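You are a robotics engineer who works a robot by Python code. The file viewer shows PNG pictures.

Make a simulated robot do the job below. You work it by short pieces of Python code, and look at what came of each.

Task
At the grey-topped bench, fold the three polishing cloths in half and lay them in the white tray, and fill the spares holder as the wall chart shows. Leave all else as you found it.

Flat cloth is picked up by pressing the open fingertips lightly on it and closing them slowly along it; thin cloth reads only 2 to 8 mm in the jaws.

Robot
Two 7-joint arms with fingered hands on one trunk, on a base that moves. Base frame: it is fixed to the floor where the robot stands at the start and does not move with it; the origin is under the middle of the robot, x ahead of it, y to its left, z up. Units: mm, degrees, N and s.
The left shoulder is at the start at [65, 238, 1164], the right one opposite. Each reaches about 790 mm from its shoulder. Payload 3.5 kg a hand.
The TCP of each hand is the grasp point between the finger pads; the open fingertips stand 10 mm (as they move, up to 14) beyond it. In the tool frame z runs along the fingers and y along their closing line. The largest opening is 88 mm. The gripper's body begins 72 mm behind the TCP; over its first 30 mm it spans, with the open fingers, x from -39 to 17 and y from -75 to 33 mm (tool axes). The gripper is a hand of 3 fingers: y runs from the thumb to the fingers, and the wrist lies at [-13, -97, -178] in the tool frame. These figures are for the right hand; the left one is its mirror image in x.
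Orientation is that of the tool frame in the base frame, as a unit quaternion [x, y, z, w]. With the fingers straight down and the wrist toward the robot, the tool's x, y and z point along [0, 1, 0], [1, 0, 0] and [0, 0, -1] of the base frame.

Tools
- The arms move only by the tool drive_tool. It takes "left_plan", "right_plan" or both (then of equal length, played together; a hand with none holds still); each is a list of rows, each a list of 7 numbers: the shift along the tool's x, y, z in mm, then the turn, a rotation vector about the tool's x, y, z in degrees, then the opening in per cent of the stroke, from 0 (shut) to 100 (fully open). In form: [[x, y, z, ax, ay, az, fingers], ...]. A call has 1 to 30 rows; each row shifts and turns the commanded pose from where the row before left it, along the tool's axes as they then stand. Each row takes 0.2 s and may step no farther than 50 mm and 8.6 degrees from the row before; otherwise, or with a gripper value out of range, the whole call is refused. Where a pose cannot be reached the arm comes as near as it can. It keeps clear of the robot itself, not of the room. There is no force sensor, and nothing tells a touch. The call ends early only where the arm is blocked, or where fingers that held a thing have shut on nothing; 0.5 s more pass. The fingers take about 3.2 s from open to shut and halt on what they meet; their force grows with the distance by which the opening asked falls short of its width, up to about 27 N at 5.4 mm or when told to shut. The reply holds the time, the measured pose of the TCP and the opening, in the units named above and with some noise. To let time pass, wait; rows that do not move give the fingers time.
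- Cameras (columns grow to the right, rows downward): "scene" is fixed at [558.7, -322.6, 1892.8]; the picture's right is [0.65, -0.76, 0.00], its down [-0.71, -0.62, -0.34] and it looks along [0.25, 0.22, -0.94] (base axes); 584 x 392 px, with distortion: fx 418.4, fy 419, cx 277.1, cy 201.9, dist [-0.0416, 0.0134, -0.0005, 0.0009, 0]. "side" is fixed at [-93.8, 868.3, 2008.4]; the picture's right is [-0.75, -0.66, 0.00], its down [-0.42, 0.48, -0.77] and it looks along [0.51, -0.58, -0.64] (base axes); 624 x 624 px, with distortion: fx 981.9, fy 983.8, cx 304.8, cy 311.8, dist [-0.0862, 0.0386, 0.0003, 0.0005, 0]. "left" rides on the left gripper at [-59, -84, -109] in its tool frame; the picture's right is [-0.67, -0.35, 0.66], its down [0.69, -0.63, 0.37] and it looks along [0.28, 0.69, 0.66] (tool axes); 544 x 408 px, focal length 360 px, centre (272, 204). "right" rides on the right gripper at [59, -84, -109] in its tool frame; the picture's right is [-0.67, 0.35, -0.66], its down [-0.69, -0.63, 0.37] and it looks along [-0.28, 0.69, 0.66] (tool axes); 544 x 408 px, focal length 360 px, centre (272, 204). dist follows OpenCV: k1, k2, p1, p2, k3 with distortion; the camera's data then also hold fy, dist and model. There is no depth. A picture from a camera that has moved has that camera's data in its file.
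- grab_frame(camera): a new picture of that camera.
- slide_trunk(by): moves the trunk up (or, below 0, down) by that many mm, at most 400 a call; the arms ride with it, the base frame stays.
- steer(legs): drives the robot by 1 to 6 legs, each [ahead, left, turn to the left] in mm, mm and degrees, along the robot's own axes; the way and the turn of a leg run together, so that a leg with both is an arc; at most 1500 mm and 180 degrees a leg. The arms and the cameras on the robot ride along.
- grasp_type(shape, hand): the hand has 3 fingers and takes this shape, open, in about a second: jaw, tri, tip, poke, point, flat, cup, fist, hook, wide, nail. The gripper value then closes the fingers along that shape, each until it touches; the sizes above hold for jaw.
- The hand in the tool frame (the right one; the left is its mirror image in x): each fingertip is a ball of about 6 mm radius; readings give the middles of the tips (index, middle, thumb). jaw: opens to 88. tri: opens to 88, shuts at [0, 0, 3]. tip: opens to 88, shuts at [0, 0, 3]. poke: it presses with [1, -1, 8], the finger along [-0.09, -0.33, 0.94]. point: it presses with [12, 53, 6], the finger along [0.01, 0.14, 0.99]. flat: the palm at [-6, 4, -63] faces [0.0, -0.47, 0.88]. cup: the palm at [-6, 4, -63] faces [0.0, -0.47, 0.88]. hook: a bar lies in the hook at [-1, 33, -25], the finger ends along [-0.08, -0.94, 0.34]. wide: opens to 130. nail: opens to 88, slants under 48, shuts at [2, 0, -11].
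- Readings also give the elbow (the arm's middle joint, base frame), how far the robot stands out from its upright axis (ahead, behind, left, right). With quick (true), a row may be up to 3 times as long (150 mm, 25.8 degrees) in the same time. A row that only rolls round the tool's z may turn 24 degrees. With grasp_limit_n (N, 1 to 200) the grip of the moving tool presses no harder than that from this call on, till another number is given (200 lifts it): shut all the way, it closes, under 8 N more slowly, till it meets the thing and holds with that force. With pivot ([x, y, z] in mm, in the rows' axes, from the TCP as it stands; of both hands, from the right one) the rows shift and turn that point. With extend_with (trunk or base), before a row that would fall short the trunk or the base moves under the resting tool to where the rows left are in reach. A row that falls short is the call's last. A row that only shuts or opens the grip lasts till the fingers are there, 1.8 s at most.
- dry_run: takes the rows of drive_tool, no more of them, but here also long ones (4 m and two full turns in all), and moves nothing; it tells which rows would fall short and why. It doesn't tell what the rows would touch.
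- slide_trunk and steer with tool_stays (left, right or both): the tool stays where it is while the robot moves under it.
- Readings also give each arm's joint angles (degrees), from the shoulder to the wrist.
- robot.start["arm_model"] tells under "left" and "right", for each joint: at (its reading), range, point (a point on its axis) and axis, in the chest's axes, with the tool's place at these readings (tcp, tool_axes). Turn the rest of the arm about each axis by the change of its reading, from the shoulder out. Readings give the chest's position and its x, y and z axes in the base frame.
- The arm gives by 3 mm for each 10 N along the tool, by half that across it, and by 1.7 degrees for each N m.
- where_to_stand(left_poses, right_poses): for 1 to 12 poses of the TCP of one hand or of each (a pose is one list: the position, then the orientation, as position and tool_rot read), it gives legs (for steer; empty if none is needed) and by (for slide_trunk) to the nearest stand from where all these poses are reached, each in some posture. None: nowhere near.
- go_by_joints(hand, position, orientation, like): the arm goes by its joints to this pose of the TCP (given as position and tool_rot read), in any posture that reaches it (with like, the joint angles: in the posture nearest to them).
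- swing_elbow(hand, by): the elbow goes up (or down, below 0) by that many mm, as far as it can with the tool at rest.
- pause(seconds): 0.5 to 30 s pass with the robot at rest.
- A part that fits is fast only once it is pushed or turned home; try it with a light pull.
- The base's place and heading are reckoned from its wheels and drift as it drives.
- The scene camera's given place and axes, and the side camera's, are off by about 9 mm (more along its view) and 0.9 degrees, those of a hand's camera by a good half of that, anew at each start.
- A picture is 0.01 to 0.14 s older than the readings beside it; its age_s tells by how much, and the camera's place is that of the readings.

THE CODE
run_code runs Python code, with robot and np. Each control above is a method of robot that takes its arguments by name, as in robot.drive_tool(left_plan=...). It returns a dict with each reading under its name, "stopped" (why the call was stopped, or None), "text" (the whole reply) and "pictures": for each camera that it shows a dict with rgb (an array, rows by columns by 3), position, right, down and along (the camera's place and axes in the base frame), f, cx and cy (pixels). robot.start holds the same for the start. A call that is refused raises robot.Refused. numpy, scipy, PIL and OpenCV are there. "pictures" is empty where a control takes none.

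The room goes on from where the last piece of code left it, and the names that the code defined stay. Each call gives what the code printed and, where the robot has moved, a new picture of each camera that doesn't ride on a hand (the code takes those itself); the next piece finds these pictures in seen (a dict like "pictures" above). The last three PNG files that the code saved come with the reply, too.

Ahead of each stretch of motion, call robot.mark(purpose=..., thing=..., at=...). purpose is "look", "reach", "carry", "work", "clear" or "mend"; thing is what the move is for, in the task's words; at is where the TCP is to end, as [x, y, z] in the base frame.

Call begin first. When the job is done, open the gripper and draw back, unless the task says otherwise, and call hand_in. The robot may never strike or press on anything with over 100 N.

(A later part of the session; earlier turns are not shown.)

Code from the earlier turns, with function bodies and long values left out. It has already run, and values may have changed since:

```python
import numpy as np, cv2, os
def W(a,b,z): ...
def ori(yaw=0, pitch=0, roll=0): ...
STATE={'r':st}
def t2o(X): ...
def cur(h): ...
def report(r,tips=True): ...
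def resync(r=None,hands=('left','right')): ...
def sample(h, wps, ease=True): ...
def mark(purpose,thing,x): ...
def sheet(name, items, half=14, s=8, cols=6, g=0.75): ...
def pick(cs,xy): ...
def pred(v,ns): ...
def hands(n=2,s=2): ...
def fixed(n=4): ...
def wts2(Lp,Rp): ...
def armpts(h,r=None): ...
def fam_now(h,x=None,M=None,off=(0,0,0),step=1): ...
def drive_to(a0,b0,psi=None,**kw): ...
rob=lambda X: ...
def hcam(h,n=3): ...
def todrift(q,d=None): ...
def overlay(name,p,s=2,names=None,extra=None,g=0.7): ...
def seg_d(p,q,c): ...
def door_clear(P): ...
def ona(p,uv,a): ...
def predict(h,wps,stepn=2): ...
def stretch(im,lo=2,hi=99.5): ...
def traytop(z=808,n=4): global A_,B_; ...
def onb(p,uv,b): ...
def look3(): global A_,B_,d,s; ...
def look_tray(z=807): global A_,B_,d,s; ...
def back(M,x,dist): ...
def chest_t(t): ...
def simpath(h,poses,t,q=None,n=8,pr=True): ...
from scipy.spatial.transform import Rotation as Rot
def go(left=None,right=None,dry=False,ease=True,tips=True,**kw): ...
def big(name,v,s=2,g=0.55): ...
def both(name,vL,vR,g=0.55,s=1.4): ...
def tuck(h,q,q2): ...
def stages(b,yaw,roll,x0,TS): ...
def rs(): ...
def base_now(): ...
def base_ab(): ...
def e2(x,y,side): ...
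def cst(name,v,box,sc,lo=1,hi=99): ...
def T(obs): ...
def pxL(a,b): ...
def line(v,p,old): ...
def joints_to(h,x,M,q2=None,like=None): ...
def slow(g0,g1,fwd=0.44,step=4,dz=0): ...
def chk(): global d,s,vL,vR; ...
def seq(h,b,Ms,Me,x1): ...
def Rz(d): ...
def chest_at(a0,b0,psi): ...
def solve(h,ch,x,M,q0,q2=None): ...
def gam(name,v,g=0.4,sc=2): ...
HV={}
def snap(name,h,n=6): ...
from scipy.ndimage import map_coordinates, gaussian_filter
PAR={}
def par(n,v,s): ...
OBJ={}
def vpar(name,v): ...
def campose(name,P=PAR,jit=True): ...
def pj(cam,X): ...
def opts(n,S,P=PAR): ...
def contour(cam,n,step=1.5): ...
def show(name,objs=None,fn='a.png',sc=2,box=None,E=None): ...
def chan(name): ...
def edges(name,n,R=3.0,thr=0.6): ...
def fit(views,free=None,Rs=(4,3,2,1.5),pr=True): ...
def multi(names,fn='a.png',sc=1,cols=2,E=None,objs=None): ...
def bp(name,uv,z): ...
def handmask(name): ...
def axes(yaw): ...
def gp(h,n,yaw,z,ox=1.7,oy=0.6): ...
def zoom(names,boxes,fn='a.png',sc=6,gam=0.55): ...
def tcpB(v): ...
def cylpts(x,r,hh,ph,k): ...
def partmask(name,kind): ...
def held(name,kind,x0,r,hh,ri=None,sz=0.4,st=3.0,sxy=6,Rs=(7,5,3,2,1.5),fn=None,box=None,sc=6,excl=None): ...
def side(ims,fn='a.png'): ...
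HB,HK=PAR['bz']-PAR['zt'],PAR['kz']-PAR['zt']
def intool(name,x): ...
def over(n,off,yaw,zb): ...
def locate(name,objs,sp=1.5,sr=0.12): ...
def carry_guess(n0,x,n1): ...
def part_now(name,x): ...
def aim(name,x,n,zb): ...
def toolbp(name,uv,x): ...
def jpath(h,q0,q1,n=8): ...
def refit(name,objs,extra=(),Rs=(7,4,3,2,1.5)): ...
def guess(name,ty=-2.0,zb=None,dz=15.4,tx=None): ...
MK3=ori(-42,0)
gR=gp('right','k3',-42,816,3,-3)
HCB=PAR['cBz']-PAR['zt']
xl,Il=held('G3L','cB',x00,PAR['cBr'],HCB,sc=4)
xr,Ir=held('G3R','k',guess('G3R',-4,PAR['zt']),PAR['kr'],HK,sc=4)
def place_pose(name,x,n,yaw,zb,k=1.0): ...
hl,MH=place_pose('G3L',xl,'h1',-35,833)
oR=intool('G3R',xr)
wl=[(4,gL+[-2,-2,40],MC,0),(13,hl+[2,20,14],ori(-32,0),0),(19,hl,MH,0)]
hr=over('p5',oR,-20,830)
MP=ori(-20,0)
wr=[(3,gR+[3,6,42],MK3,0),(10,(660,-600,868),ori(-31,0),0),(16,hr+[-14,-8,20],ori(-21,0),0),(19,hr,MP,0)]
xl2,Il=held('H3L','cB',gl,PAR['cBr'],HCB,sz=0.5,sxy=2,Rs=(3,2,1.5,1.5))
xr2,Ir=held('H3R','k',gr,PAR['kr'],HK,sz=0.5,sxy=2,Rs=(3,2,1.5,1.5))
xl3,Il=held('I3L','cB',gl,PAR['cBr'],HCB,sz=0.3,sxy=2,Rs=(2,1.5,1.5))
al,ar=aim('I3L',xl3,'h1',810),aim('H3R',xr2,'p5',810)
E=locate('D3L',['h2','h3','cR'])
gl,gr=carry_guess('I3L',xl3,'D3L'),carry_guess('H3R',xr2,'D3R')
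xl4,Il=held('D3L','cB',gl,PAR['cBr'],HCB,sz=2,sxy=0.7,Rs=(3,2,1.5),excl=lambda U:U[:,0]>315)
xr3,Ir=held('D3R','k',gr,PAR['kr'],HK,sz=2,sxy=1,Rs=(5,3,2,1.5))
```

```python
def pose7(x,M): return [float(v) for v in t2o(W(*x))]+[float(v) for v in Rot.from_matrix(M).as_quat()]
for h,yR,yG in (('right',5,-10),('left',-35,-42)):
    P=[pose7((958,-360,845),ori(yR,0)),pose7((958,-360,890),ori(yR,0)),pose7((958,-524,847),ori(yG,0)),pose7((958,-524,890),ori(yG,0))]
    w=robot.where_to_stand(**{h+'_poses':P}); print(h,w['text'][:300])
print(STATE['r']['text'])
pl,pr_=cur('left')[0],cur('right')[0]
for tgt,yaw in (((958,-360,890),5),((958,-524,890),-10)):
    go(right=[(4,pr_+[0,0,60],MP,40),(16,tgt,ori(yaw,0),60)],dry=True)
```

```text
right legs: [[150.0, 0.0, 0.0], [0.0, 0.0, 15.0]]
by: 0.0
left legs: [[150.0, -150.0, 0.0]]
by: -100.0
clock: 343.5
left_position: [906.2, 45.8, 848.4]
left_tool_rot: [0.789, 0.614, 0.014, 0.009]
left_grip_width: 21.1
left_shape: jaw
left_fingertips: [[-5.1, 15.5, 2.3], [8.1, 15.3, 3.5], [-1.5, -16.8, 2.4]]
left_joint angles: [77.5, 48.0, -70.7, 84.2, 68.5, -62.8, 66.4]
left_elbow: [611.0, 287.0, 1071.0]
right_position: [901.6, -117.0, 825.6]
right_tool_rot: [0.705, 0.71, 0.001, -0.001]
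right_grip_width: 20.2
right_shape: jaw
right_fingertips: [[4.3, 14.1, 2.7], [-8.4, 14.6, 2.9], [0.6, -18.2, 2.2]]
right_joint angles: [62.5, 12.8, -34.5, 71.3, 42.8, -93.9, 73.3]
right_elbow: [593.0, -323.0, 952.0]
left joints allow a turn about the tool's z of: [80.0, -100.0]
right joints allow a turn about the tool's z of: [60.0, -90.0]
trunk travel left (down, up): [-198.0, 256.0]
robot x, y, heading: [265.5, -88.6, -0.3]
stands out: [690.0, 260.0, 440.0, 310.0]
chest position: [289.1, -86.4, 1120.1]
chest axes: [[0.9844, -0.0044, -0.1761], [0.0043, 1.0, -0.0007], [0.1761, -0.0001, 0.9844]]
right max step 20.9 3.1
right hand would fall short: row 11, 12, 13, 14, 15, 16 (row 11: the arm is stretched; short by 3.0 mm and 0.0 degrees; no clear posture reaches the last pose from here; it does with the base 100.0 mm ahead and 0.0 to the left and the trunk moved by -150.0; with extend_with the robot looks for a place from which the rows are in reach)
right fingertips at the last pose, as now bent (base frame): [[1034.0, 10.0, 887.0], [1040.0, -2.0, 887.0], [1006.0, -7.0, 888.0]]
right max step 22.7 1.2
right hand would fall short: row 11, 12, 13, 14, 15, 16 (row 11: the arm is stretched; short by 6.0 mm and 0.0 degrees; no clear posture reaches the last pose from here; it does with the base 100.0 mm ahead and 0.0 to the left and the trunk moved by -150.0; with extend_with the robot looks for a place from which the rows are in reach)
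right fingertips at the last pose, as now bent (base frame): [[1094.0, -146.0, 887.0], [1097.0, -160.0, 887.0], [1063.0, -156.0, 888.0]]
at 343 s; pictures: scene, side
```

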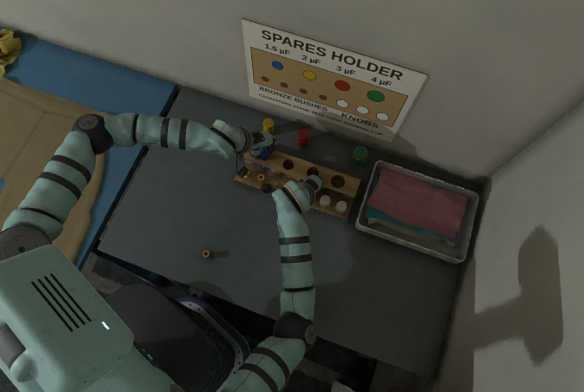

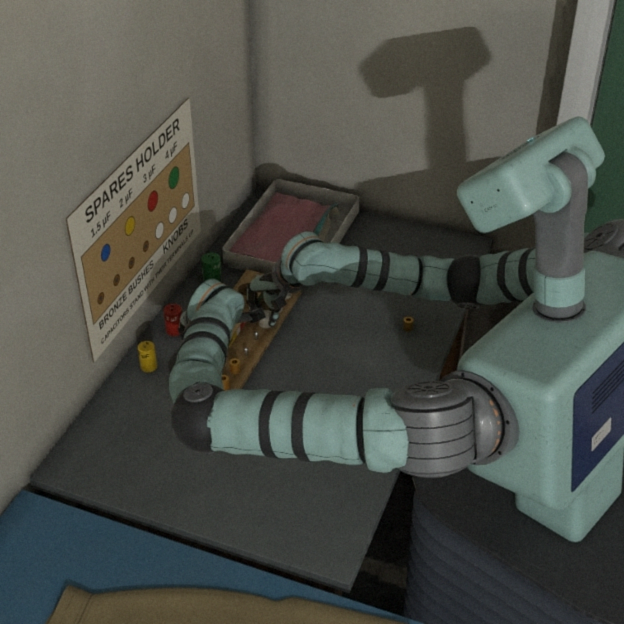

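```python
print('left',armpts('left').round(0).tolist()); print('right',armpts('right').round(0).tolist())
ql=STATE['r']['left_joint angles']; qr=STATE['r']['right_joint angles']
for st in ((238,-345,-20.9),(238,-380,-20.9),(238,-345,-28)):
    ch=chest_at(*st); print('LEFT',st)
    for x,yaw,pit in (((958,-360,845),-25,0),((958,-524,847),-25,0),((958,-524,847),-35,0),((958,-524,847),-35,8),((864,-492,857),-35,0)):
        q,e,P,m=solve('left',ch,x,ori(yaw,pit),ql); print('  ',x,yaw,pit,q.round(0),round(e,1),round(m))
for st in ((238,-200,0),(238,-220,-5),(238,-240,-8),(238,-260,0)):
    ch=chest_at(*st); print('RIGHT',st)
    for x,yaw,pit in (((958,-360,845),5,0),((958,-524,847),-10,0),((958,-524,847),-10,8),((864,-492,857),-10,0)):
        q,e,P,m=solve('right',ch,x,ori(yaw,pit),qr); print('  ',x,yaw,pit,q.round(0),round(e,1),round(m),door_clear(P))
```

```text
left [[336.0, -34.0, 1114.0], [379.0, 17.0, 1126.0], [465.0, 37.0, 1110.0], [674.0, 54.0, 1070.0], [727.0, -23.0, 1053.0], [784.0, -207.0, 1025.0], [813.0, -226.0, 983.0]]
right [[213.0, -357.0, 1115.0], [208.0, -424.0, 1122.0], [272.0, -455.0, 1067.0], [443.0, -510.0, 952.0], [536.0, -486.0, 955.0], [705.0, -405.0, 1006.0], [736.0, -416.0, 962.0]]
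LEFT (238, -345, -20.9)
   (958, -360, 845) -25 0 [ 76.  52. -69.  71.  76. -58.  56.] 0.0 69
   (958, -524, 847) -25 0 [ 88.  18. -69.  30.  77. -57.  48.] 0.1 28
   (958, -524, 847) -35 0 [ 87.  19. -67.  28.  84. -54.  30.] 0.1 26
   (958, -524, 847) -35 8 [ 83.  27. -69.  46.  69. -47.  45.] 0.1 44
   (864, -492, 857) -35 0 [ 81.  41. -71.  80.  71. -67.  69.] 0.1 64
LEFT (238, -380, -20.9)
   (958, -360, 845) -25 0 [ 74.  57. -69.  74.  77. -56.  54.] 0.0 70
   (958, -524, 847) -25 0 [ 85.  28. -70.  45.  75. -60.  55.] 0.1 43
   (958, -524, 847) -35 0 [ 84.  29. -69.  44.  82. -55.  38.] 0.1 42
   (958, -524, 847) -35 8 [ 81.  34. -69.  56.  68. -48.  48.] 0.1 54
   (864, -492, 857) -35 0 [ 79.  47. -71.  86.  71. -67.  69.] 0.0 58
LEFT (238, -345, -28)
   (958, -360, 845) -25 0 [ 71.  65. -69.  81.  74. -57.  62.] 0.0 63
   (958, -524, 847) -25 0 [ 82.  36. -70.  52.  74. -62.  63.] 0.1 50
   (958, -524, 847) -35 0 [ 82.  37. -69.  52.  79. -57.  47.] 0.1 50
   (958, -524, 847) -35 8 [ 78.  41. -69.  62.  65. -51.  57.] 0.1 60
   (864, -492, 857) -35 0 [ 77.  52. -70.  90.  70. -69.  76.] 0.0 54
RIGHT (238, -200, 0)
   (958, -360, 845) 5 0 [ 70.  24. -30.  50.  54. -74.  42.] 0.1 47 312.0
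   (958, -524, 847) -10 0 [ 65.  36. -23.  49.  54. -74.  42.] 0.1 47 279.0
   (958, -524, 847) -10 8 [ 59.  39. -25.  60.  48. -67.  48.] 0.1 58 260.0
   (864, -492, 857) -10 0 [ 47.  40. -17.  88.  57. -96.  64.] 0.1 56 223.0
RIGHT (238, -220, -5)
   (958, -360, 845) 5 0 [ 79.  14. -33.  34.  53. -66.  37.] 0.1 32 297.0
   (958, -524, 847) -10 0 [ 73.  27. -27.  38.  52. -69.  40.] 0.1 36 268.0
   (958, -524, 847) -10 8 [ 66.  30. -29.  51.  45. -65.  47.] 0.1 49 251.0
   (864, -492, 857) -10 0 [ 54.  33. -23.  82.  54. -96.  64.] 0.1 56 218.0
RIGHT (238, -240, -8)
   (958, -360, 845) 5 0 [ 93.   1. -46.   4.  67. -50.  23.] 5.3 2 277.0
   (958, -524, 847) -10 0 [ 79.  20. -30.  28.  51. -64.  38.] 0.1 26 258.0
   (958, -524, 847) -10 8 [ 71.  24. -32.  45.  44. -62.  47.] 0.1 43 240.0
   (864, -492, 857) -10 0 [ 58.  28. -26.  78.  52. -95.  64.] 0.1 51 210.0
RIGHT (238, -260, 0)
   (958, -360, 845) 5 0 [ 74.  18. -32.  45.  50. -73.  47.] 0.1 41 263.0
   (958, -524, 847) -10 0 [ 66.  31. -25.  53.  50. -78.  51.] 0.1 51 235.0
   (958, -524, 847) -10 8 [ 61.  34. -27.  62.  43. -72.  56.] 0.1 57 223.0
   (864, -492, 857) -10 0 [  50.   34.  -20.   89.   54. -102.   71.] 0.1 55 203.0
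at 343 s; pictures: none, as the robot has not moved
```

```python
for yaw in (0,-15,-30):
    g=gp('right','b4',yaw,816,2,-4); print('b4',yaw)
    wr=[(3,pr_+[-2,1,26],MP,39),(6,pr_+[-40,-12,46],MP,38),(13,g+[0,0,46],ori(yaw,0),38),(19,g,ori(yaw,0),38)]
    predict('right',wr,7); go(right=wr,dry=True)
for yaw in (10,25,40):
    g=gp('right','b3',yaw,816,2,-4); print('b3',yaw)
    wr=[(3,pr_+[-2,1,26],MP,39),(6,pr_+[-40,12,46],MP,38),(15,g+[0,0,46],ori(yaw,0),38),(19,g,ori(yaw,0),38)]
    predict('right',wr,10); go(right=wr,dry=True)
```

```text
b4 0
   right 7 e 0.0 [  55.   18.  -28.   95.   53. -114.   79.] el [ 408. -540.  927.] wr [ 641. -427. 1052.] 222.0
   right 14 e 0.0 [  22.   40.  -11.  133.   72. -110.   58.] el [ 221. -624.  891.] wr [ 450. -533. 1038.] 155.0
   right 19 e 0.0 [  17.   37.  -13.  130.   63. -102.   50.] el [ 201. -605.  874.] wr [ 450. -533.  997.] 175.0
right max step 44.3 4.3
every row is in reach
b4 -15
   right 7 e 0.0 [  55.   18.  -28.   95.   52. -115.   80.] el [ 408. -539.  927.] wr [ 641. -426. 1052.] 223.0
   right 14 e 0.0 [  23.   35.  -13.  135.   66. -123.   76.] el [ 234. -605.  876.] wr [ 450. -508. 1038.] 168.0
   right 19 e 0.0 [  18.   34.  -16.  131.   56. -111.   69.] el [ 210. -595.  867.] wr [ 450. -508.  997.] 185.0
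right max step 44.4 1.1
every row is in reach
b4 -30
   right 7 e 0.0 [  55.   17.  -28.   94.   52. -115.   80.] el [ 409. -538.  926.] wr [ 642. -425. 1052.] 224.0
   right 14 e 0.0 [  24.   27.  -15.  135.   63. -139.   94.] el [ 252. -571.  857.] wr [ 457. -484. 1038.] 193.0
   right 19 e 0.0 [  20.   31.  -20.  132.   52. -123.   88.] el [ 225. -582.  859.] wr [ 457. -484.  997.] 193.0
right max step 44.4 2.1
every row is in reach
b3 10
   right 10 e 0.0 [  46.    8.  -36.  113.   55. -132.   88.] el [ 383. -487.  883.] wr [ 556. -330. 1050.] 271.0
   right 19 e 0.0 [  38.    9.  -58.  124.   48. -125.   87.] el [ 340. -479.  854.] wr [ 456. -259.  997.] 279.0
right max step 42.9 5.0
every row is in reach
b3 25
   right 10 e 0.0 [  47.   11.  -36.  114.   57. -126.   81.] el [ 383. -502.  887.] wr [ 556. -341. 1050.] 256.0
   right 19 e 0.0 [  38.   12.  -55.  125.   52. -114.   68.] el [ 337. -496.  856.] wr [ 466. -282.  997.] 262.0
right max step 43.1 7.5
every row is in reach
b3 40
   right 10 e 0.0 [  47.   14.  -36.  114.   60. -121.   74.] el [ 382. -515.  891.] wr [ 557. -351. 1050.] 243.0
   right 19 e 0.0 [  38.   14.  -51.  124.   59. -107.   49.] el [ 335. -506.  858.] wr [ 482. -301.  997.] 253.0
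right max step 43.3 10.0
every row is in reach
at 343 s; pictures: scene, side
```

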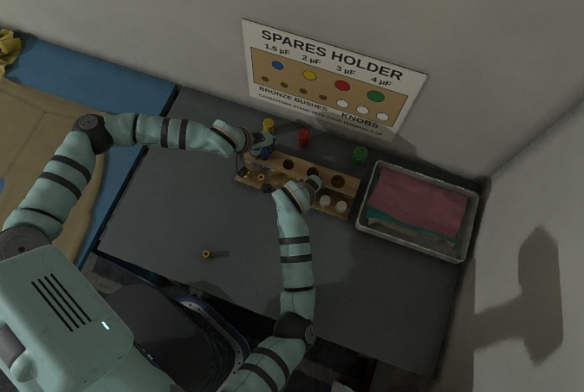

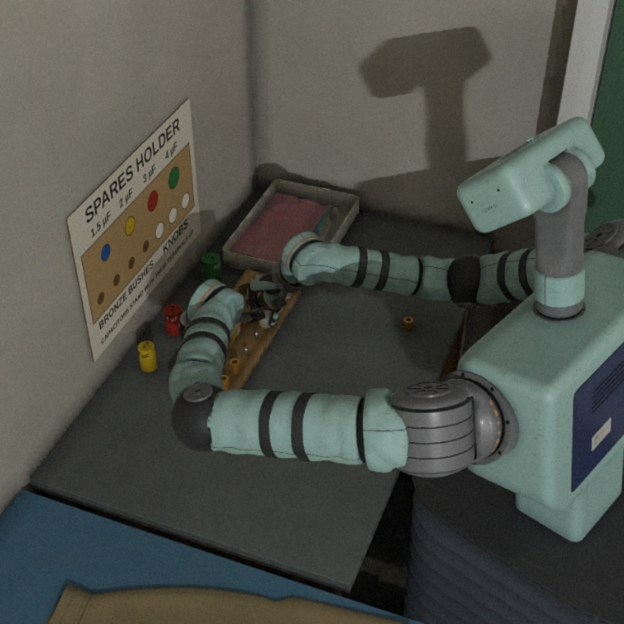

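```python
mark('clear','blue capacitor and knob',pl+[-2,1,38])
r=go(left=[(1,None,None,46)],right=[(1,None,None,38)],tips=False)
MY=ori(-30,0); M4=ori(-12,0)
gL=gp('left','cY',-30,PAR['cYz']-7,1.3,-4.5); gR=gp('right','b4',-12,816,2,-4)
mark('reach','yellow capacitor and third bronze bush',gL+[-6,2,46])
r=go(left=[(4,pl+[-2,1,34],MH,48),(8,pl+[30,8,46],ori(-33,0),52),(14,gL+[-6,2,46],MY,55)],
     right=[(3,pr_+[-2,1,26],MP,38),(6,pr_+[-40,-12,46],ori(-19,0),38),(14,gR+[0,0,46],M4,38)],tips=False)
snap('A6L','left'); snap('A6R','right'); print(door_clear(armpts('right')))
E={}
for nm,o in (('A6L','cY'),('A6R','b4')):
    try: E.update(refit(nm,[o]))
    except AssertionError as e: print(e)
multi(['A6L','A6R'],E=E,objs=['cY','b4','cR','h2'],sc=2,cols=1)
```

```text
t 344.8 stopped None base [ 217.4 -176.3] -20.9 chest [ 241. -183. 1120.] out [700.0, 260.0, 440.0, 310.0]
  left [ 864.7 -276.1  847.7] err [0.3 0.1 0.1] [ 0.2 -0.1  0.2] w 38.5 el [ 673.   54. 1071.] q [ 78  48 -71  84  68 -63  67]
  right [ 802.3 -426.9  824.8] err [-0.7 -0.2 -0.2] [ 0.2 -0.1 -0.2] w 34.3 el [ 441. -511.  951.] q [ 62  13 -34  72  43 -94  74]
t 348.8 stopped None base [ 217.4 -176.3] -20.9 chest [ 240. -184. 1120.] out [770.0, 260.0, 410.0, 480.0]
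  left [ 949.2 -253.9  888.1] err [-0.3 -0.4  0. ] [ 0.  -0.1 -0. ] w 47.5 el [ 678.   22. 1089.] q [ 83  44 -67  61  82 -62  48]
  right [ 549.2 -521.   861.6] err [-0.1 -0.1 -0.4] [-0.1 -0.2  0.2] w 34.6 el [ 232. -617.  885.] q [  24   38  -14  135   68 -120   74]
157.0
cY [ 952.33 -250.91] moved [0.12 1.2 ] n 166 mad 0.15 {}
b4 [ 546.72 -521.3 ] moved [1.72 0.7 ] n 118 mad 0.18 {}
at 349 s; pictures: scene, side, a.png
```

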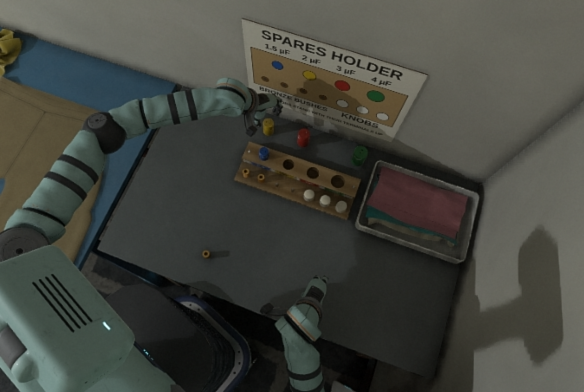

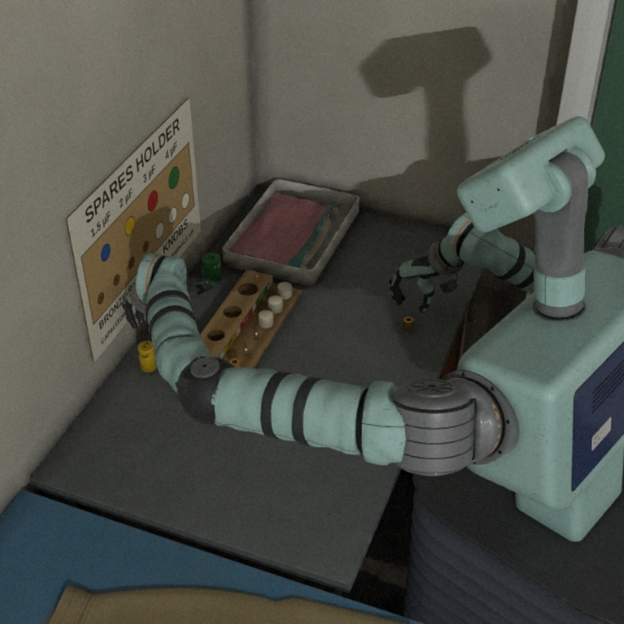

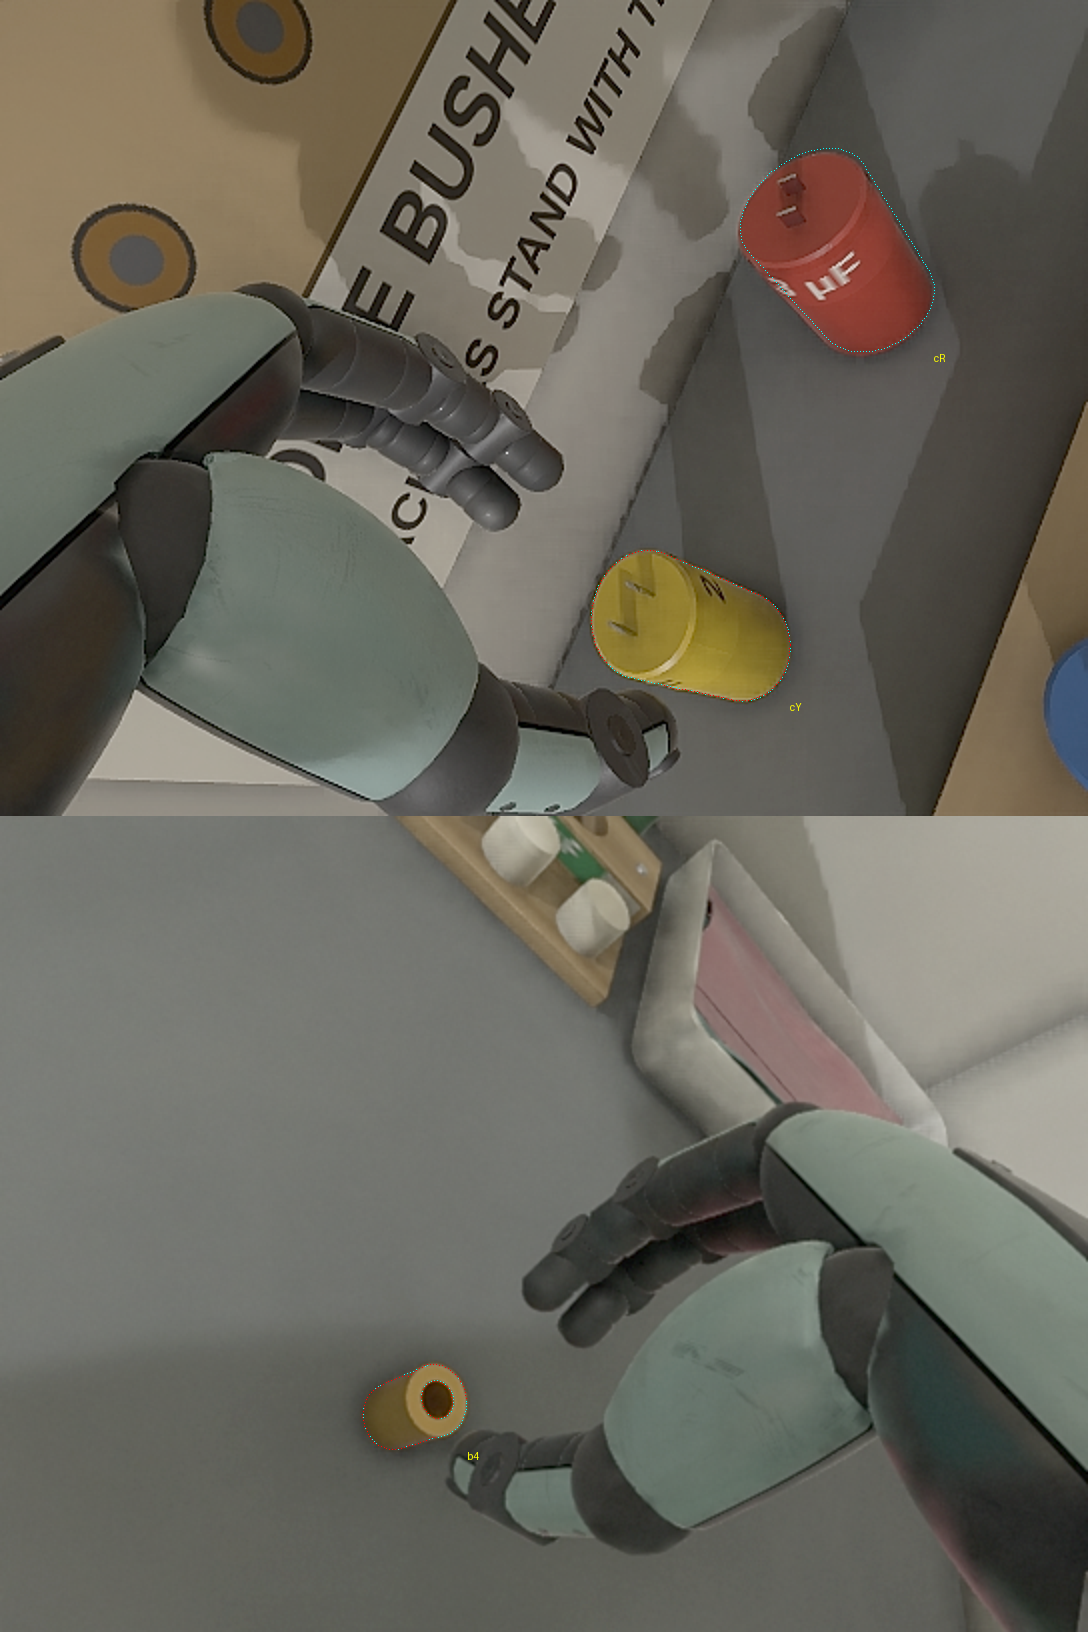

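```python
gL=gp('left','cY',-30,PAR['cYz']-7,1.3,-4.7); gR=gp('right','b4',-12,816,2,-4.3)
mark('reach','yellow capacitor and third bronze bush',gR)
r=go(left=[(2,gL+[0,0,28],MY,55),(6,gL,MY,55)],right=[(2,gR+[0,0,28],M4,38),(6,gR,M4,38)],tips=False)
assert not r['stopped']
r=go(left=[(1,None,None,0)],right=[(1,None,None,0)])
snap('G4L','left'); snap('G4R','right')
HCY=PAR['cYz']-PAR['zt']
xl,Il=held('G4L','cY',[PAR['cYa'],PAR['cYb'],PAR['zt'],0,0],PAR['cYr'],HCY,Rs=(5,3,2,1.5))
xr,Ir=held('G4R','b',[PAR['b4a'],PAR['b4b'],PAR['zt'],0,0],PAR['br'],HB,PAR['bi'],Rs=(4,3,2,1.5))
side([Il,Ir])
oR=intool('G4R',xr); hr=over('p4',oR,-12,830)
wr=[(3,gR+[4,2,38],M4,0),(11,hr+[-18,-8,18],M4,0),(14,hr,M4,0)]
predict('right',wr,2); go(right=wr,dry=True);
```

```text
t 350.6 stopped None base [ 217.4 -176.3] -20.9 chest [ 240. -184. 1120.] out [780.0, 260.0, 400.0, 480.0]
  left [ 955.9 -255.   842.2] err [ 0.1 -0.6  0.1] [ 0.  -0.1 -0. ] w 47.5 el [ 673.    7. 1065.] q [ 80  39 -67  54  79 -57  43]
  right [ 550.9 -520.3  816. ] err [-0.5 -0.1  0. ] [-0.1 -0.2  0.2] w 34.6 el [ 208. -604.  872.] q [  19   36  -17  131   56 -108   66]
t 352.5 stopped None base [ 217.4 -176.3] -20.9 chest [ 240. -184. 1120.] out [770.0, 260.0, 400.0, 480.0]
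  left [ 955.9 -254.9  842.2] err [ 0.2 -0.5  0.1] [ 0.  -0.1 -0. ] w 21.4 el [ 673.    7. 1065.] q [ 80  39 -67  54  79 -57  43]
      tips [[-4.7, 16.3, 4.3], [10.1, 16.3, 2.9], [-0.5, -19.2, 2.9]]
  right [ 551.  -520.3  816. ] err [-0.4 -0.1  0. ] [-0.1 -0.2  0.2] w 10.4 el [ 208. -604.  872.] q [  19   36  -17  131   56 -108   66]
      tips [[5.4, 7.9, 2.6], [-8.8, 8.8, 3.4], [-0.3, -14.1, 2.9]]
G4L bottom [ 953.04 -250.36  800.77] tilt [-0.1 -0.5] sd [0.18 0.08 0.35 0.52 0.17] n 188 mad 0.13 in tool [ 2.46 -4.84 41.42]
G4R bottom [ 543.15 -521.37  800.7 ] tilt [ 1.6 -0.6] sd [0.28 0.24 0.34 0.56 0.48] n 148 mad 0.23 in tool [-2.6  -7.49 15.27]
   right 2 e 0.0 [  22.   37.  -15.  133.   64. -116.   71.] el [ 227. -610.  879.] wr [ 454. -511. 1024.] 166.0
   right 4 e 0.0 [  26.   35.  -16.  132.   66. -120.   74.] el [ 249. -610.  882.] wr [ 467. -504. 1037.] 157.0
   right 6 e 0.0 [  37.   29.  -23.  122.   62. -121.   77.] el [ 313. -587.  887.] wr [ 526. -471. 1041.] 171.0
   right 8 e 0.0 [  49.   20.  -29.  104.   55. -115.   75.] el [ 383. -550.  909.] wr [ 605. -426. 1043.] 208.0
   right 10 e 0.0 [  60.   13.  -32.   85.   50. -105.   72.] el [ 434. -515.  942.] wr [ 671. -390. 1044.] 252.0
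   right 12 e 0.0 [ 64.  11. -34.  76.  48. -99.  70.] el [ 450. -501.  957.] wr [ 696. -377. 1039.] 271.0
   right 14 e 0.0 [ 65.  10. -35.  72.  46. -95.  69.] el [ 454. -495.  960.] wr [ 706. -373. 1026.] 278.0
right max step 46.2 0.0
every row is in reach
at 353 s; pictures: scene, side, a.png
```

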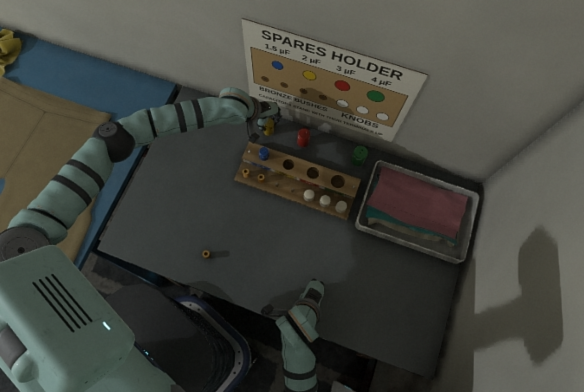

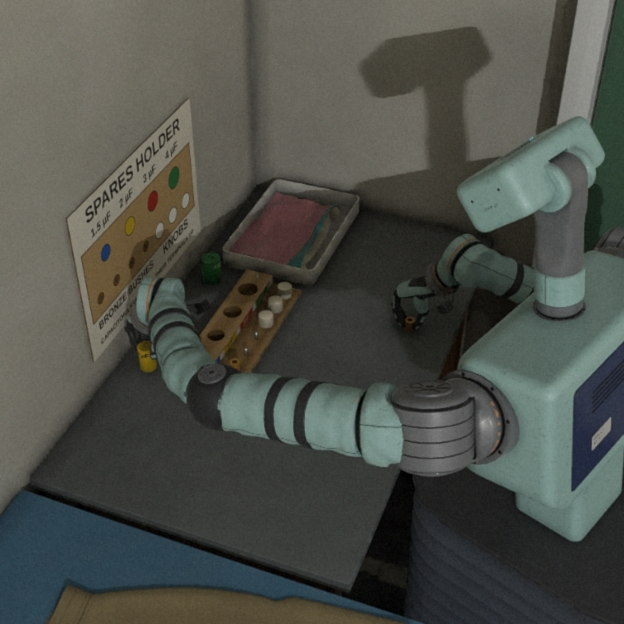

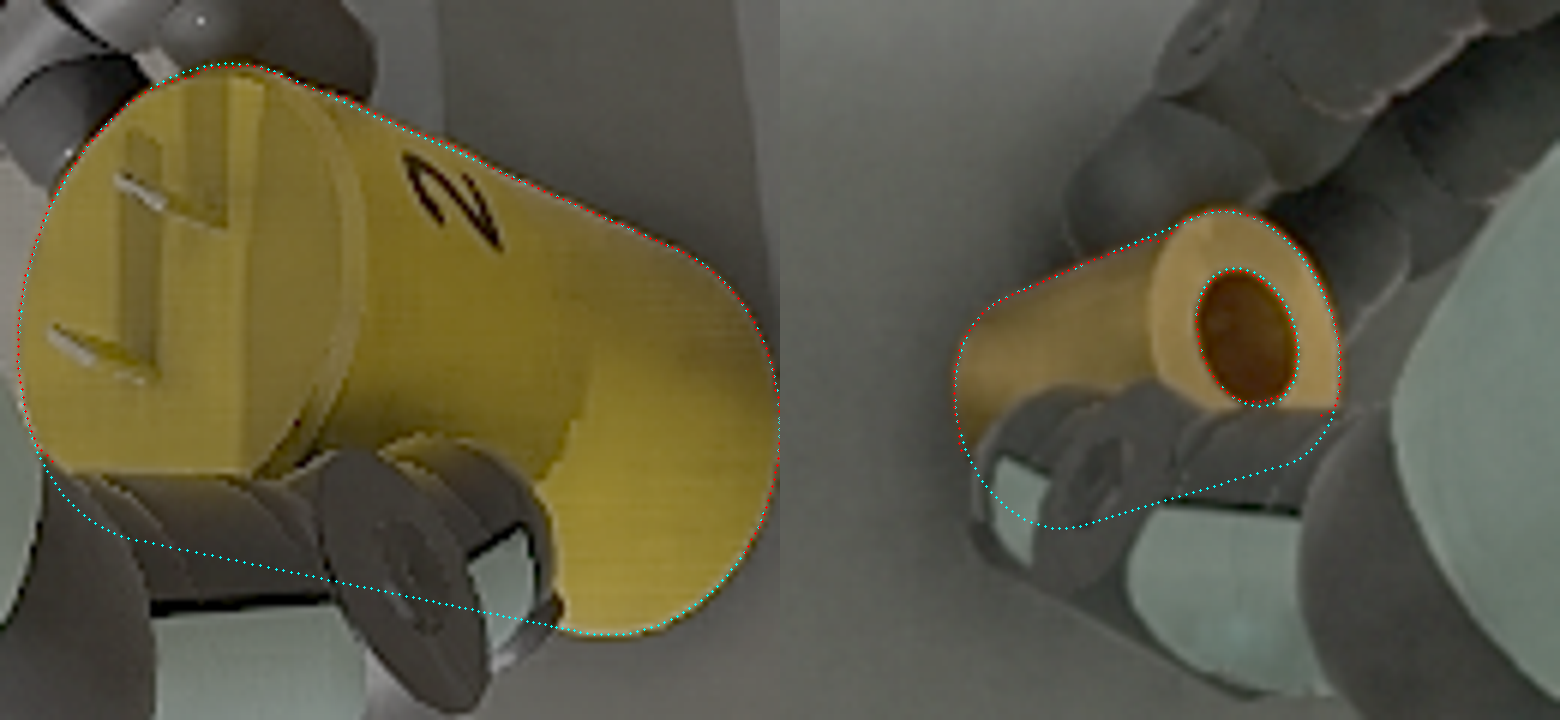

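```python
mark('carry','third bronze bush',hr)
r=go(right=wr)
snap('H4R','right')
E=locate('H4R',['p3','h2']); gr=carry_guess('G4R',xr,'H4R'); print(np.round(gr,2))
xr2,Ir=held('H4R','b',gr,PAR['br'],HB,PAR['bi'],sz=0.5,sxy=2,Rs=(3,2,1.5,1.5))
side([Ir,show('H4R',[o for o in OBJ if o[0] in 'ph']+['cR'],fn=None,sc=2)])
ar=aim('H4R',xr2,'p4',810)
```

```text
t 356.3 stopped None base [ 217.4 -176.3] -20.9 chest [ 241. -183. 1120.] out [770.0, 260.0, 400.0, 300.0]
  left [ 956.5 -254.3  842.2] err [0.7 0.1 0.1] [ 0.  -0.1 -0. ] w 20.9 el [ 674.    7. 1065.] q [ 80  39 -67  54  79 -57  43]
      tips [[-4.7, 16.3, 4.3], [10.7, 16.4, 4.1], [0.2, -20.3, 3.6]]
  right [ 804.9 -381.8  845.2] err [ 0.2 -0.2 -0.1] [-0.1 -0.1  0.2] w 9.9 el [ 453. -503.  966.] q [ 66  12 -38  73  48 -94  71]
      tips [[5.4, 7.9, 2.6], [-8.8, 8.8, 3.4], [-0.3, -14.1, 2.9]]
H4R view shift at part [-0.47 -0.45  0.46] {'p3': (55, 0.38), 'h2': (110, 0.11)}
[ 796.79 -383.04  830.21    0.03   -0.01]
H4R bottom [ 796.44 -382.77  830.39] tilt [ 1.9 -1.2] sd [0.29 0.25 0.37 0.53 0.45] n 151 mad 0.11 in tool [-2.65 -8.13 14.81]
right part at [ 796.44 -382.77  830.39] to go [  0.45   0.16 -20.39]
at 356 s; pictures: scene, side, a.png
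```

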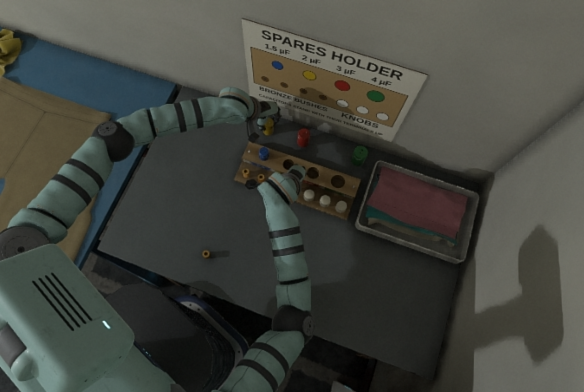

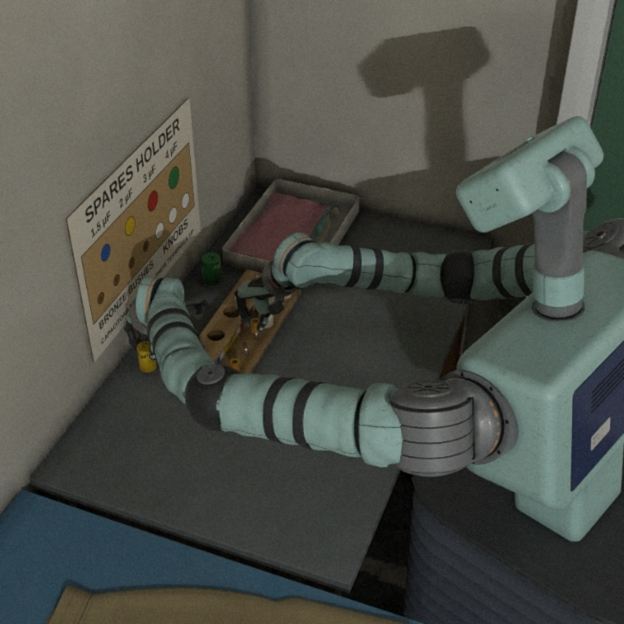

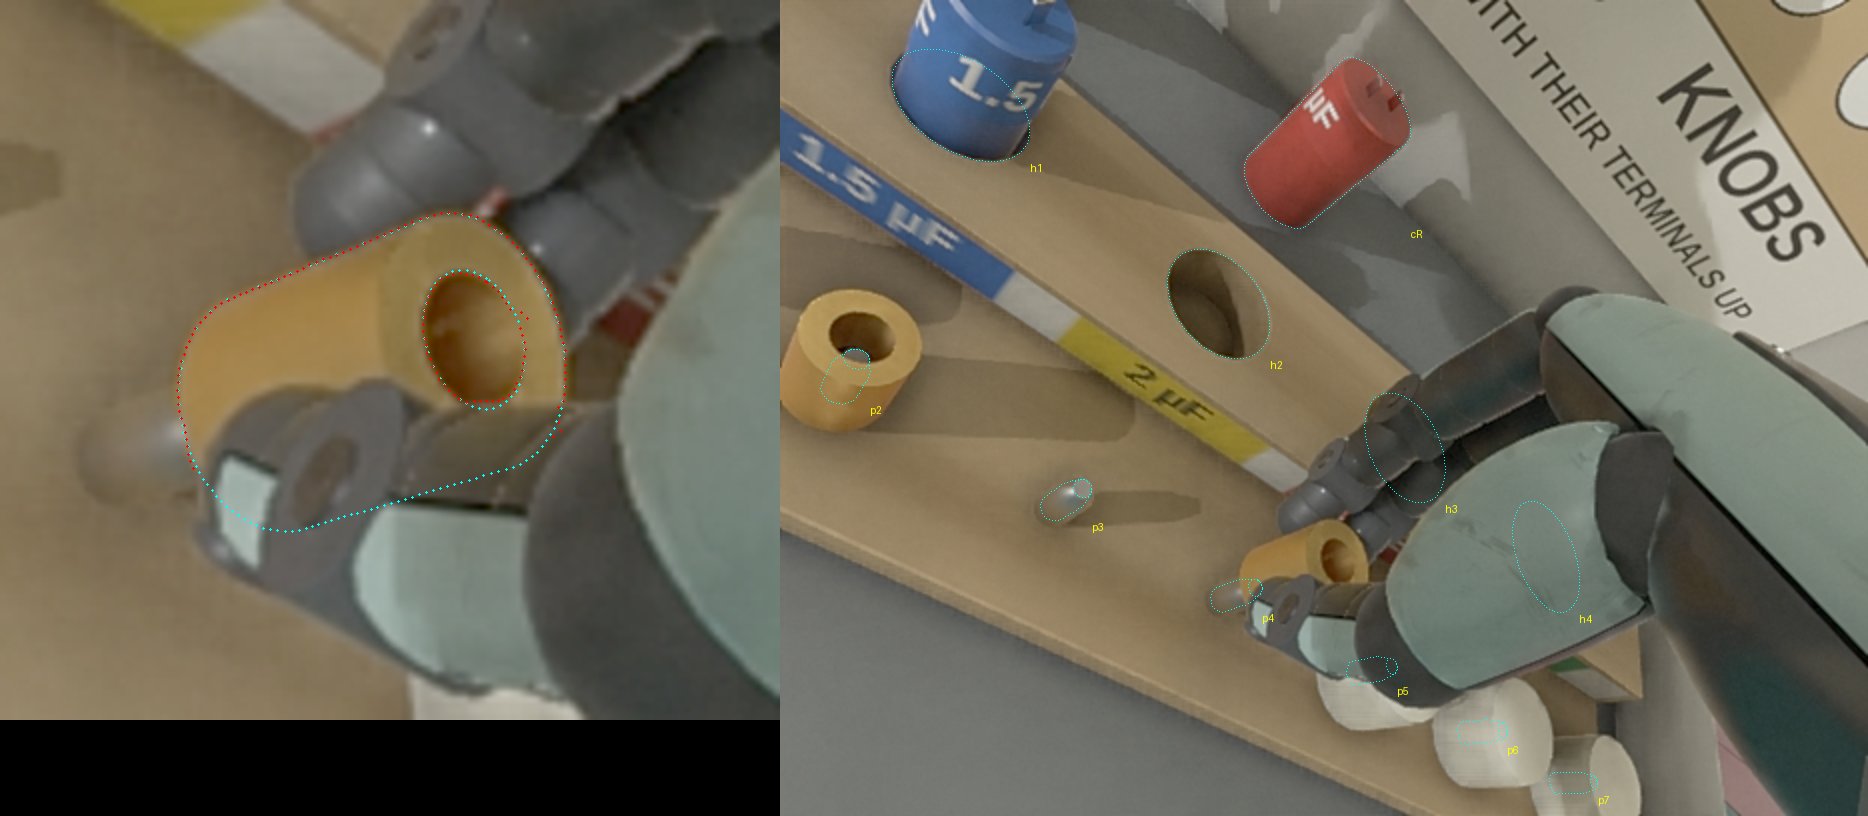

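```python
ar=ar+[-0.2,0,0.2]
mark('work','third bronze bush onto its pin',ar)
r=go(right=[(2,ar+[0,0,16],None,0),(6,ar,None,0)])
snap('D4R','right'); snap('G4Lb','left')
E=locate('D4R',['p3','h2']); gr=carry_guess('H4R',xr2,'D4R'); print(np.round(gr,2))
xr3,Ir=held('D4R','b',gr,PAR['br'],HB,PAR['bi'],sz=2,sxy=1,Rs=(3,2,1.5))
xl,Il=held('G4Lb','cY',xl,PAR['cYr'],HCY,Rs=(3,2,1.5))
side([Il,Ir])
pl,pr_=cur('left')[0],cur('right')[0]
hl,MH=place_pose('G4Lb',xl,'h2',-30,833); hl=hl+[0.8,1.3,0]
M3=ori(15,0); gR=gp('right','b3',15,816,2,-6)
wl=[(4,pl+[-3,1,38],MY,0),(7,pl+[-25,-22,44],MY,0),(13,hl+[5,5,9],MY,0),(16,hl,MH,0)]
wr=[(3,pr_+[-2.5,0.5,26],M4,30),(6,pr_+[-50,10,46],ori(-8,0),34),(16,gR+[0,0,46],M3,40)]
predict('left',wl,4); predict('right',wr,4); go(left=wl,right=wr,dry=True);
```

```text
t 357.7 stopped None base [ 217.4 -176.3] -20.9 chest [ 241. -183. 1120.] out [770.0, 260.0, 400.0, 300.0]
  left [ 956.3 -254.   842.3] err [0.5 0.4 0.2] [ 0.  -0.1 -0. ] w 20.9 el [ 674.    7. 1065.] q [ 80  39 -67  54  79 -57  43]
      tips [[-4.7, 16.3, 4.3], [10.7, 16.4, 4.1], [0.2, -20.3, 3.6]]
  right [ 804.8 -381.2  825.7] err [-0.2  0.2  0.6] [-0.3 -0.   0.2] w 9.8 el [ 451. -501.  959.] q [ 65  11 -39  71  45 -91  70]
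      tips [[5.0, 7.0, 3.0], [-9.1, 7.9, 2.4], [-0.3, -14.1, 2.9]]
D4R view shift at part [-0.13 -0.46  0.1 ] {'p3': (57, 0.29), 'h2': (115, 0.13)}
[ 796.53 -382.39  810.6     0.03   -0.02]
D4R bottom [ 796.26 -382.18  811.34] tilt [ 0.9 -0.4] sd [0.34 0.3  0.48 0.52 0.48] n 152 mad 0.11 in tool [-2.61 -8.2  14.36]
G4Lb bottom [ 953.07 -249.1   800.92] tilt [-0.4 -0.8] sd [0.18 0.08 0.35 0.51 0.17] n 187 mad 0.12 in tool [ 2.58 -5.28 41.38]
   left 4 e 0.0 [ 82.  42. -66.  58.  82. -62.  46.] el [ 679.   18. 1084.] wr [ 874. -193. 1062.] 
   left 8 e 0.0 [ 84.  41. -68.  65.  79. -66.  57.] el [ 679.   10. 1087.] wr [ 842. -226. 1067.] 
   left 12 e 0.0 [ 86.  37. -70.  70.  75. -70.  69.] el [ 677.  -17. 1087.] wr [ 796. -278. 1066.] 
   left 16 e 0.0 [ 85.  35. -70.  71.  73. -70.  71.] el [ 676.  -23. 1081.] wr [ 787. -286. 1056.] 
   right 4 e 0.0 [ 65.  12. -37.  77.  50. -99.  72.] el [ 452. -506.  962.] wr [ 694. -372. 1040.] 266.0
   right 8 e 0.0 [  55.   15.  -37.  101.   57. -114.   78.] el [ 414. -522.  923.] wr [ 612. -357. 1051.] 241.0
   right 12 e 0.0 [  46.   11.  -45.  121.   61. -128.   85.] el [ 380. -499.  884.] wr [ 511. -301. 1046.] 258.0
   right 16 e 0.0 [  43.    7.  -53.  128.   61. -135.   90.] el [ 367. -475.  869.] wr [ 461. -266. 1043.] 282.0
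left max step 19.1 0.4
right max step 33.4 3.1
every row is in reach
at 358 s; pictures: scene, side, a.png
```

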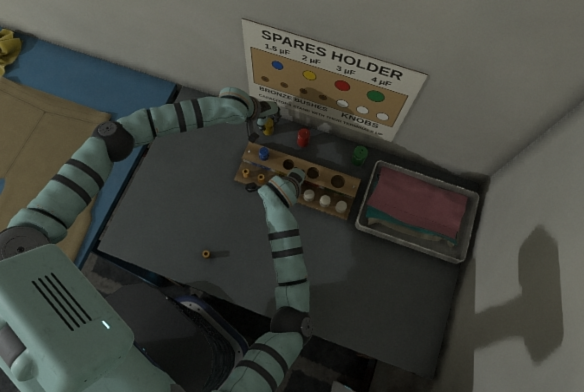

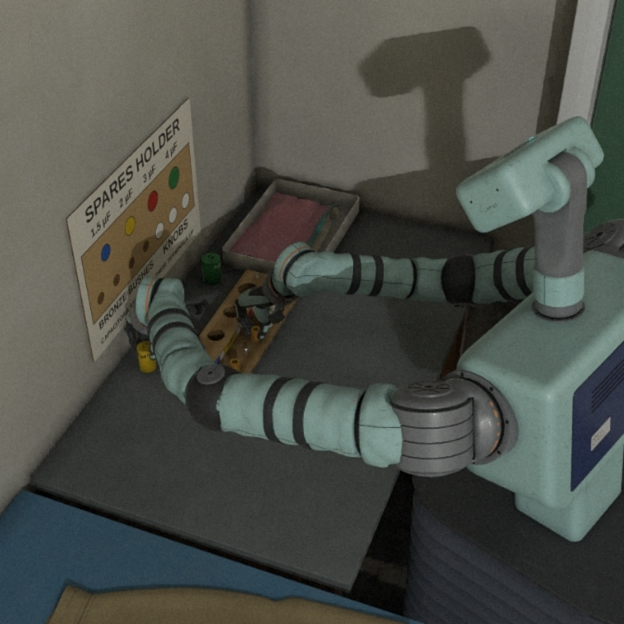

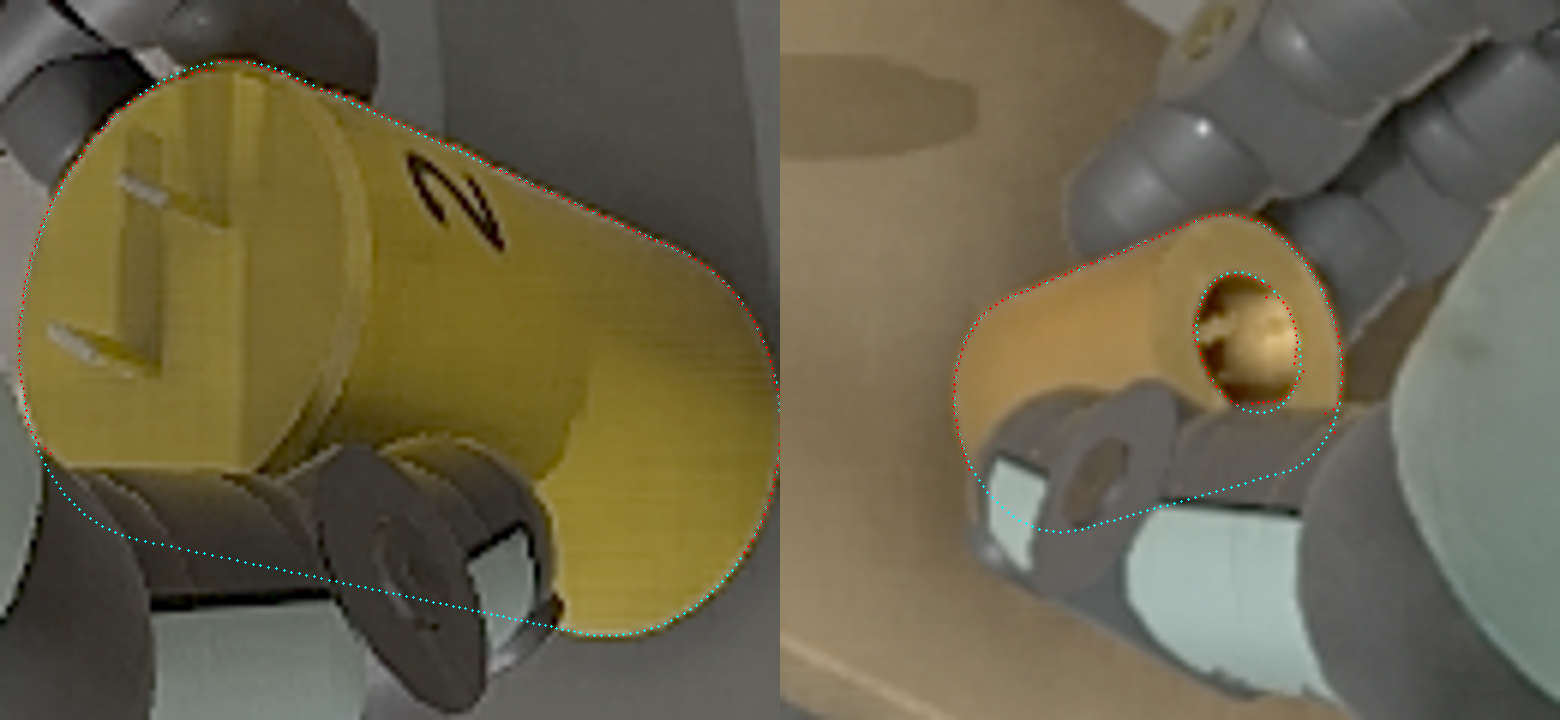

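```python
mark('clear','third bronze bush',pr_+[-2.5,0.5,26])
r=go(right=[(1,None,None,29)],tips=False)
M3=ori(20,0); gR=gp('right','b3',20,816,2,-6)
wr=[(3,pr_+[-2.5,0.5,26],M4,30),(6,pr_+[-50,10,46],ori(-7,0),34),(16,gR+[0,0,46],M3,40)]
mark('carry','yellow capacitor',hl)
r=go(left=wl,right=wr,tips=False)
snap('H4L','left'); snap('A7R','right')
E=locate('H4L',['h3','h4','cG']); gl=carry_guess('G4Lb',xl,'H4L'); print(np.round(gl,2))
xl2,Il=held('H4L','cY',gl,PAR['cYr'],HCY,sz=0.4,sxy=2,Rs=(3,2,1.5,1.5),sc=4)
try: E.update(refit('A7R',['b3']))
except AssertionError as e: print(e)
side([Il,show('A7R',['b3'],fn=None,sc=1,E=E)]); show('H4L',[o for o in OBJ if o[0] in 'ph']+['cR','cG'],fn='b.png')
al=aim('H4L',xl2,'h2',828.6)
```

```text
t 358.8 stopped None base [ 217.4 -176.3] -20.9 chest [ 241. -183. 1120.] out [770.0, 260.0, 400.0, 300.0]
  left [ 956.3 -254.2  842.3] err [0.6 0.2 0.2] [ 0.  -0.1 -0. ] w 20.9 el [ 674.    7. 1065.] q [ 80  39 -67  54  79 -57  43]
  right [ 804.2 -381.9  824.9] err [-0.8 -0.4 -0.2] [-0.1 -0.1  0.2] w 26.2 el [ 449. -501.  959.] q [ 65  11 -39  71  45 -91  70]
t 362.3 stopped None base [ 217.4 -176.3] -20.9 chest [ 240. -183. 1120.] out [720.0, 260.0, 370.0, 320.0]
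  left [ 865.3 -349.8  874.7] err [ 0.2 -0.2  0.3] [ 0.1 -0.2  0.1] w 19.6 el [ 675.  -24. 1086.] q [ 86  36 -72  71  74 -69  72]
  right [ 552.1 -229.   862.3] err [-0.8 -0.9  0.3] [-0.3  0.  -0.1] w 35.0 el [ 383. -501.  888.] q [  48   12  -56  128   64 -128   88]
H4L view shift at part [-0.29 -1.3  -0.19] {'h3': (142, 0.14), 'h4': (153, 0.18), 'cG': (131, 0.23)}
[ 861.69 -346.57  833.08   -0.     -0.  ]
H4L bottom [ 861.36 -347.08  833.19] tilt [-1.1  0.5] sd [0.19 0.08 0.35 0.47 0.16] n 187 mad 0.13 in tool [ 0.86 -4.98 41.49]
b3 [ 549.55 -234.06] moved [ 1.55 -2.06] n 100 mad 0.15 {}
left part at [ 861.36 -347.08  833.19] to go [-0.51  0.52 -4.59]
at 362 s; pictures: scene, side, a.png, b.png
```

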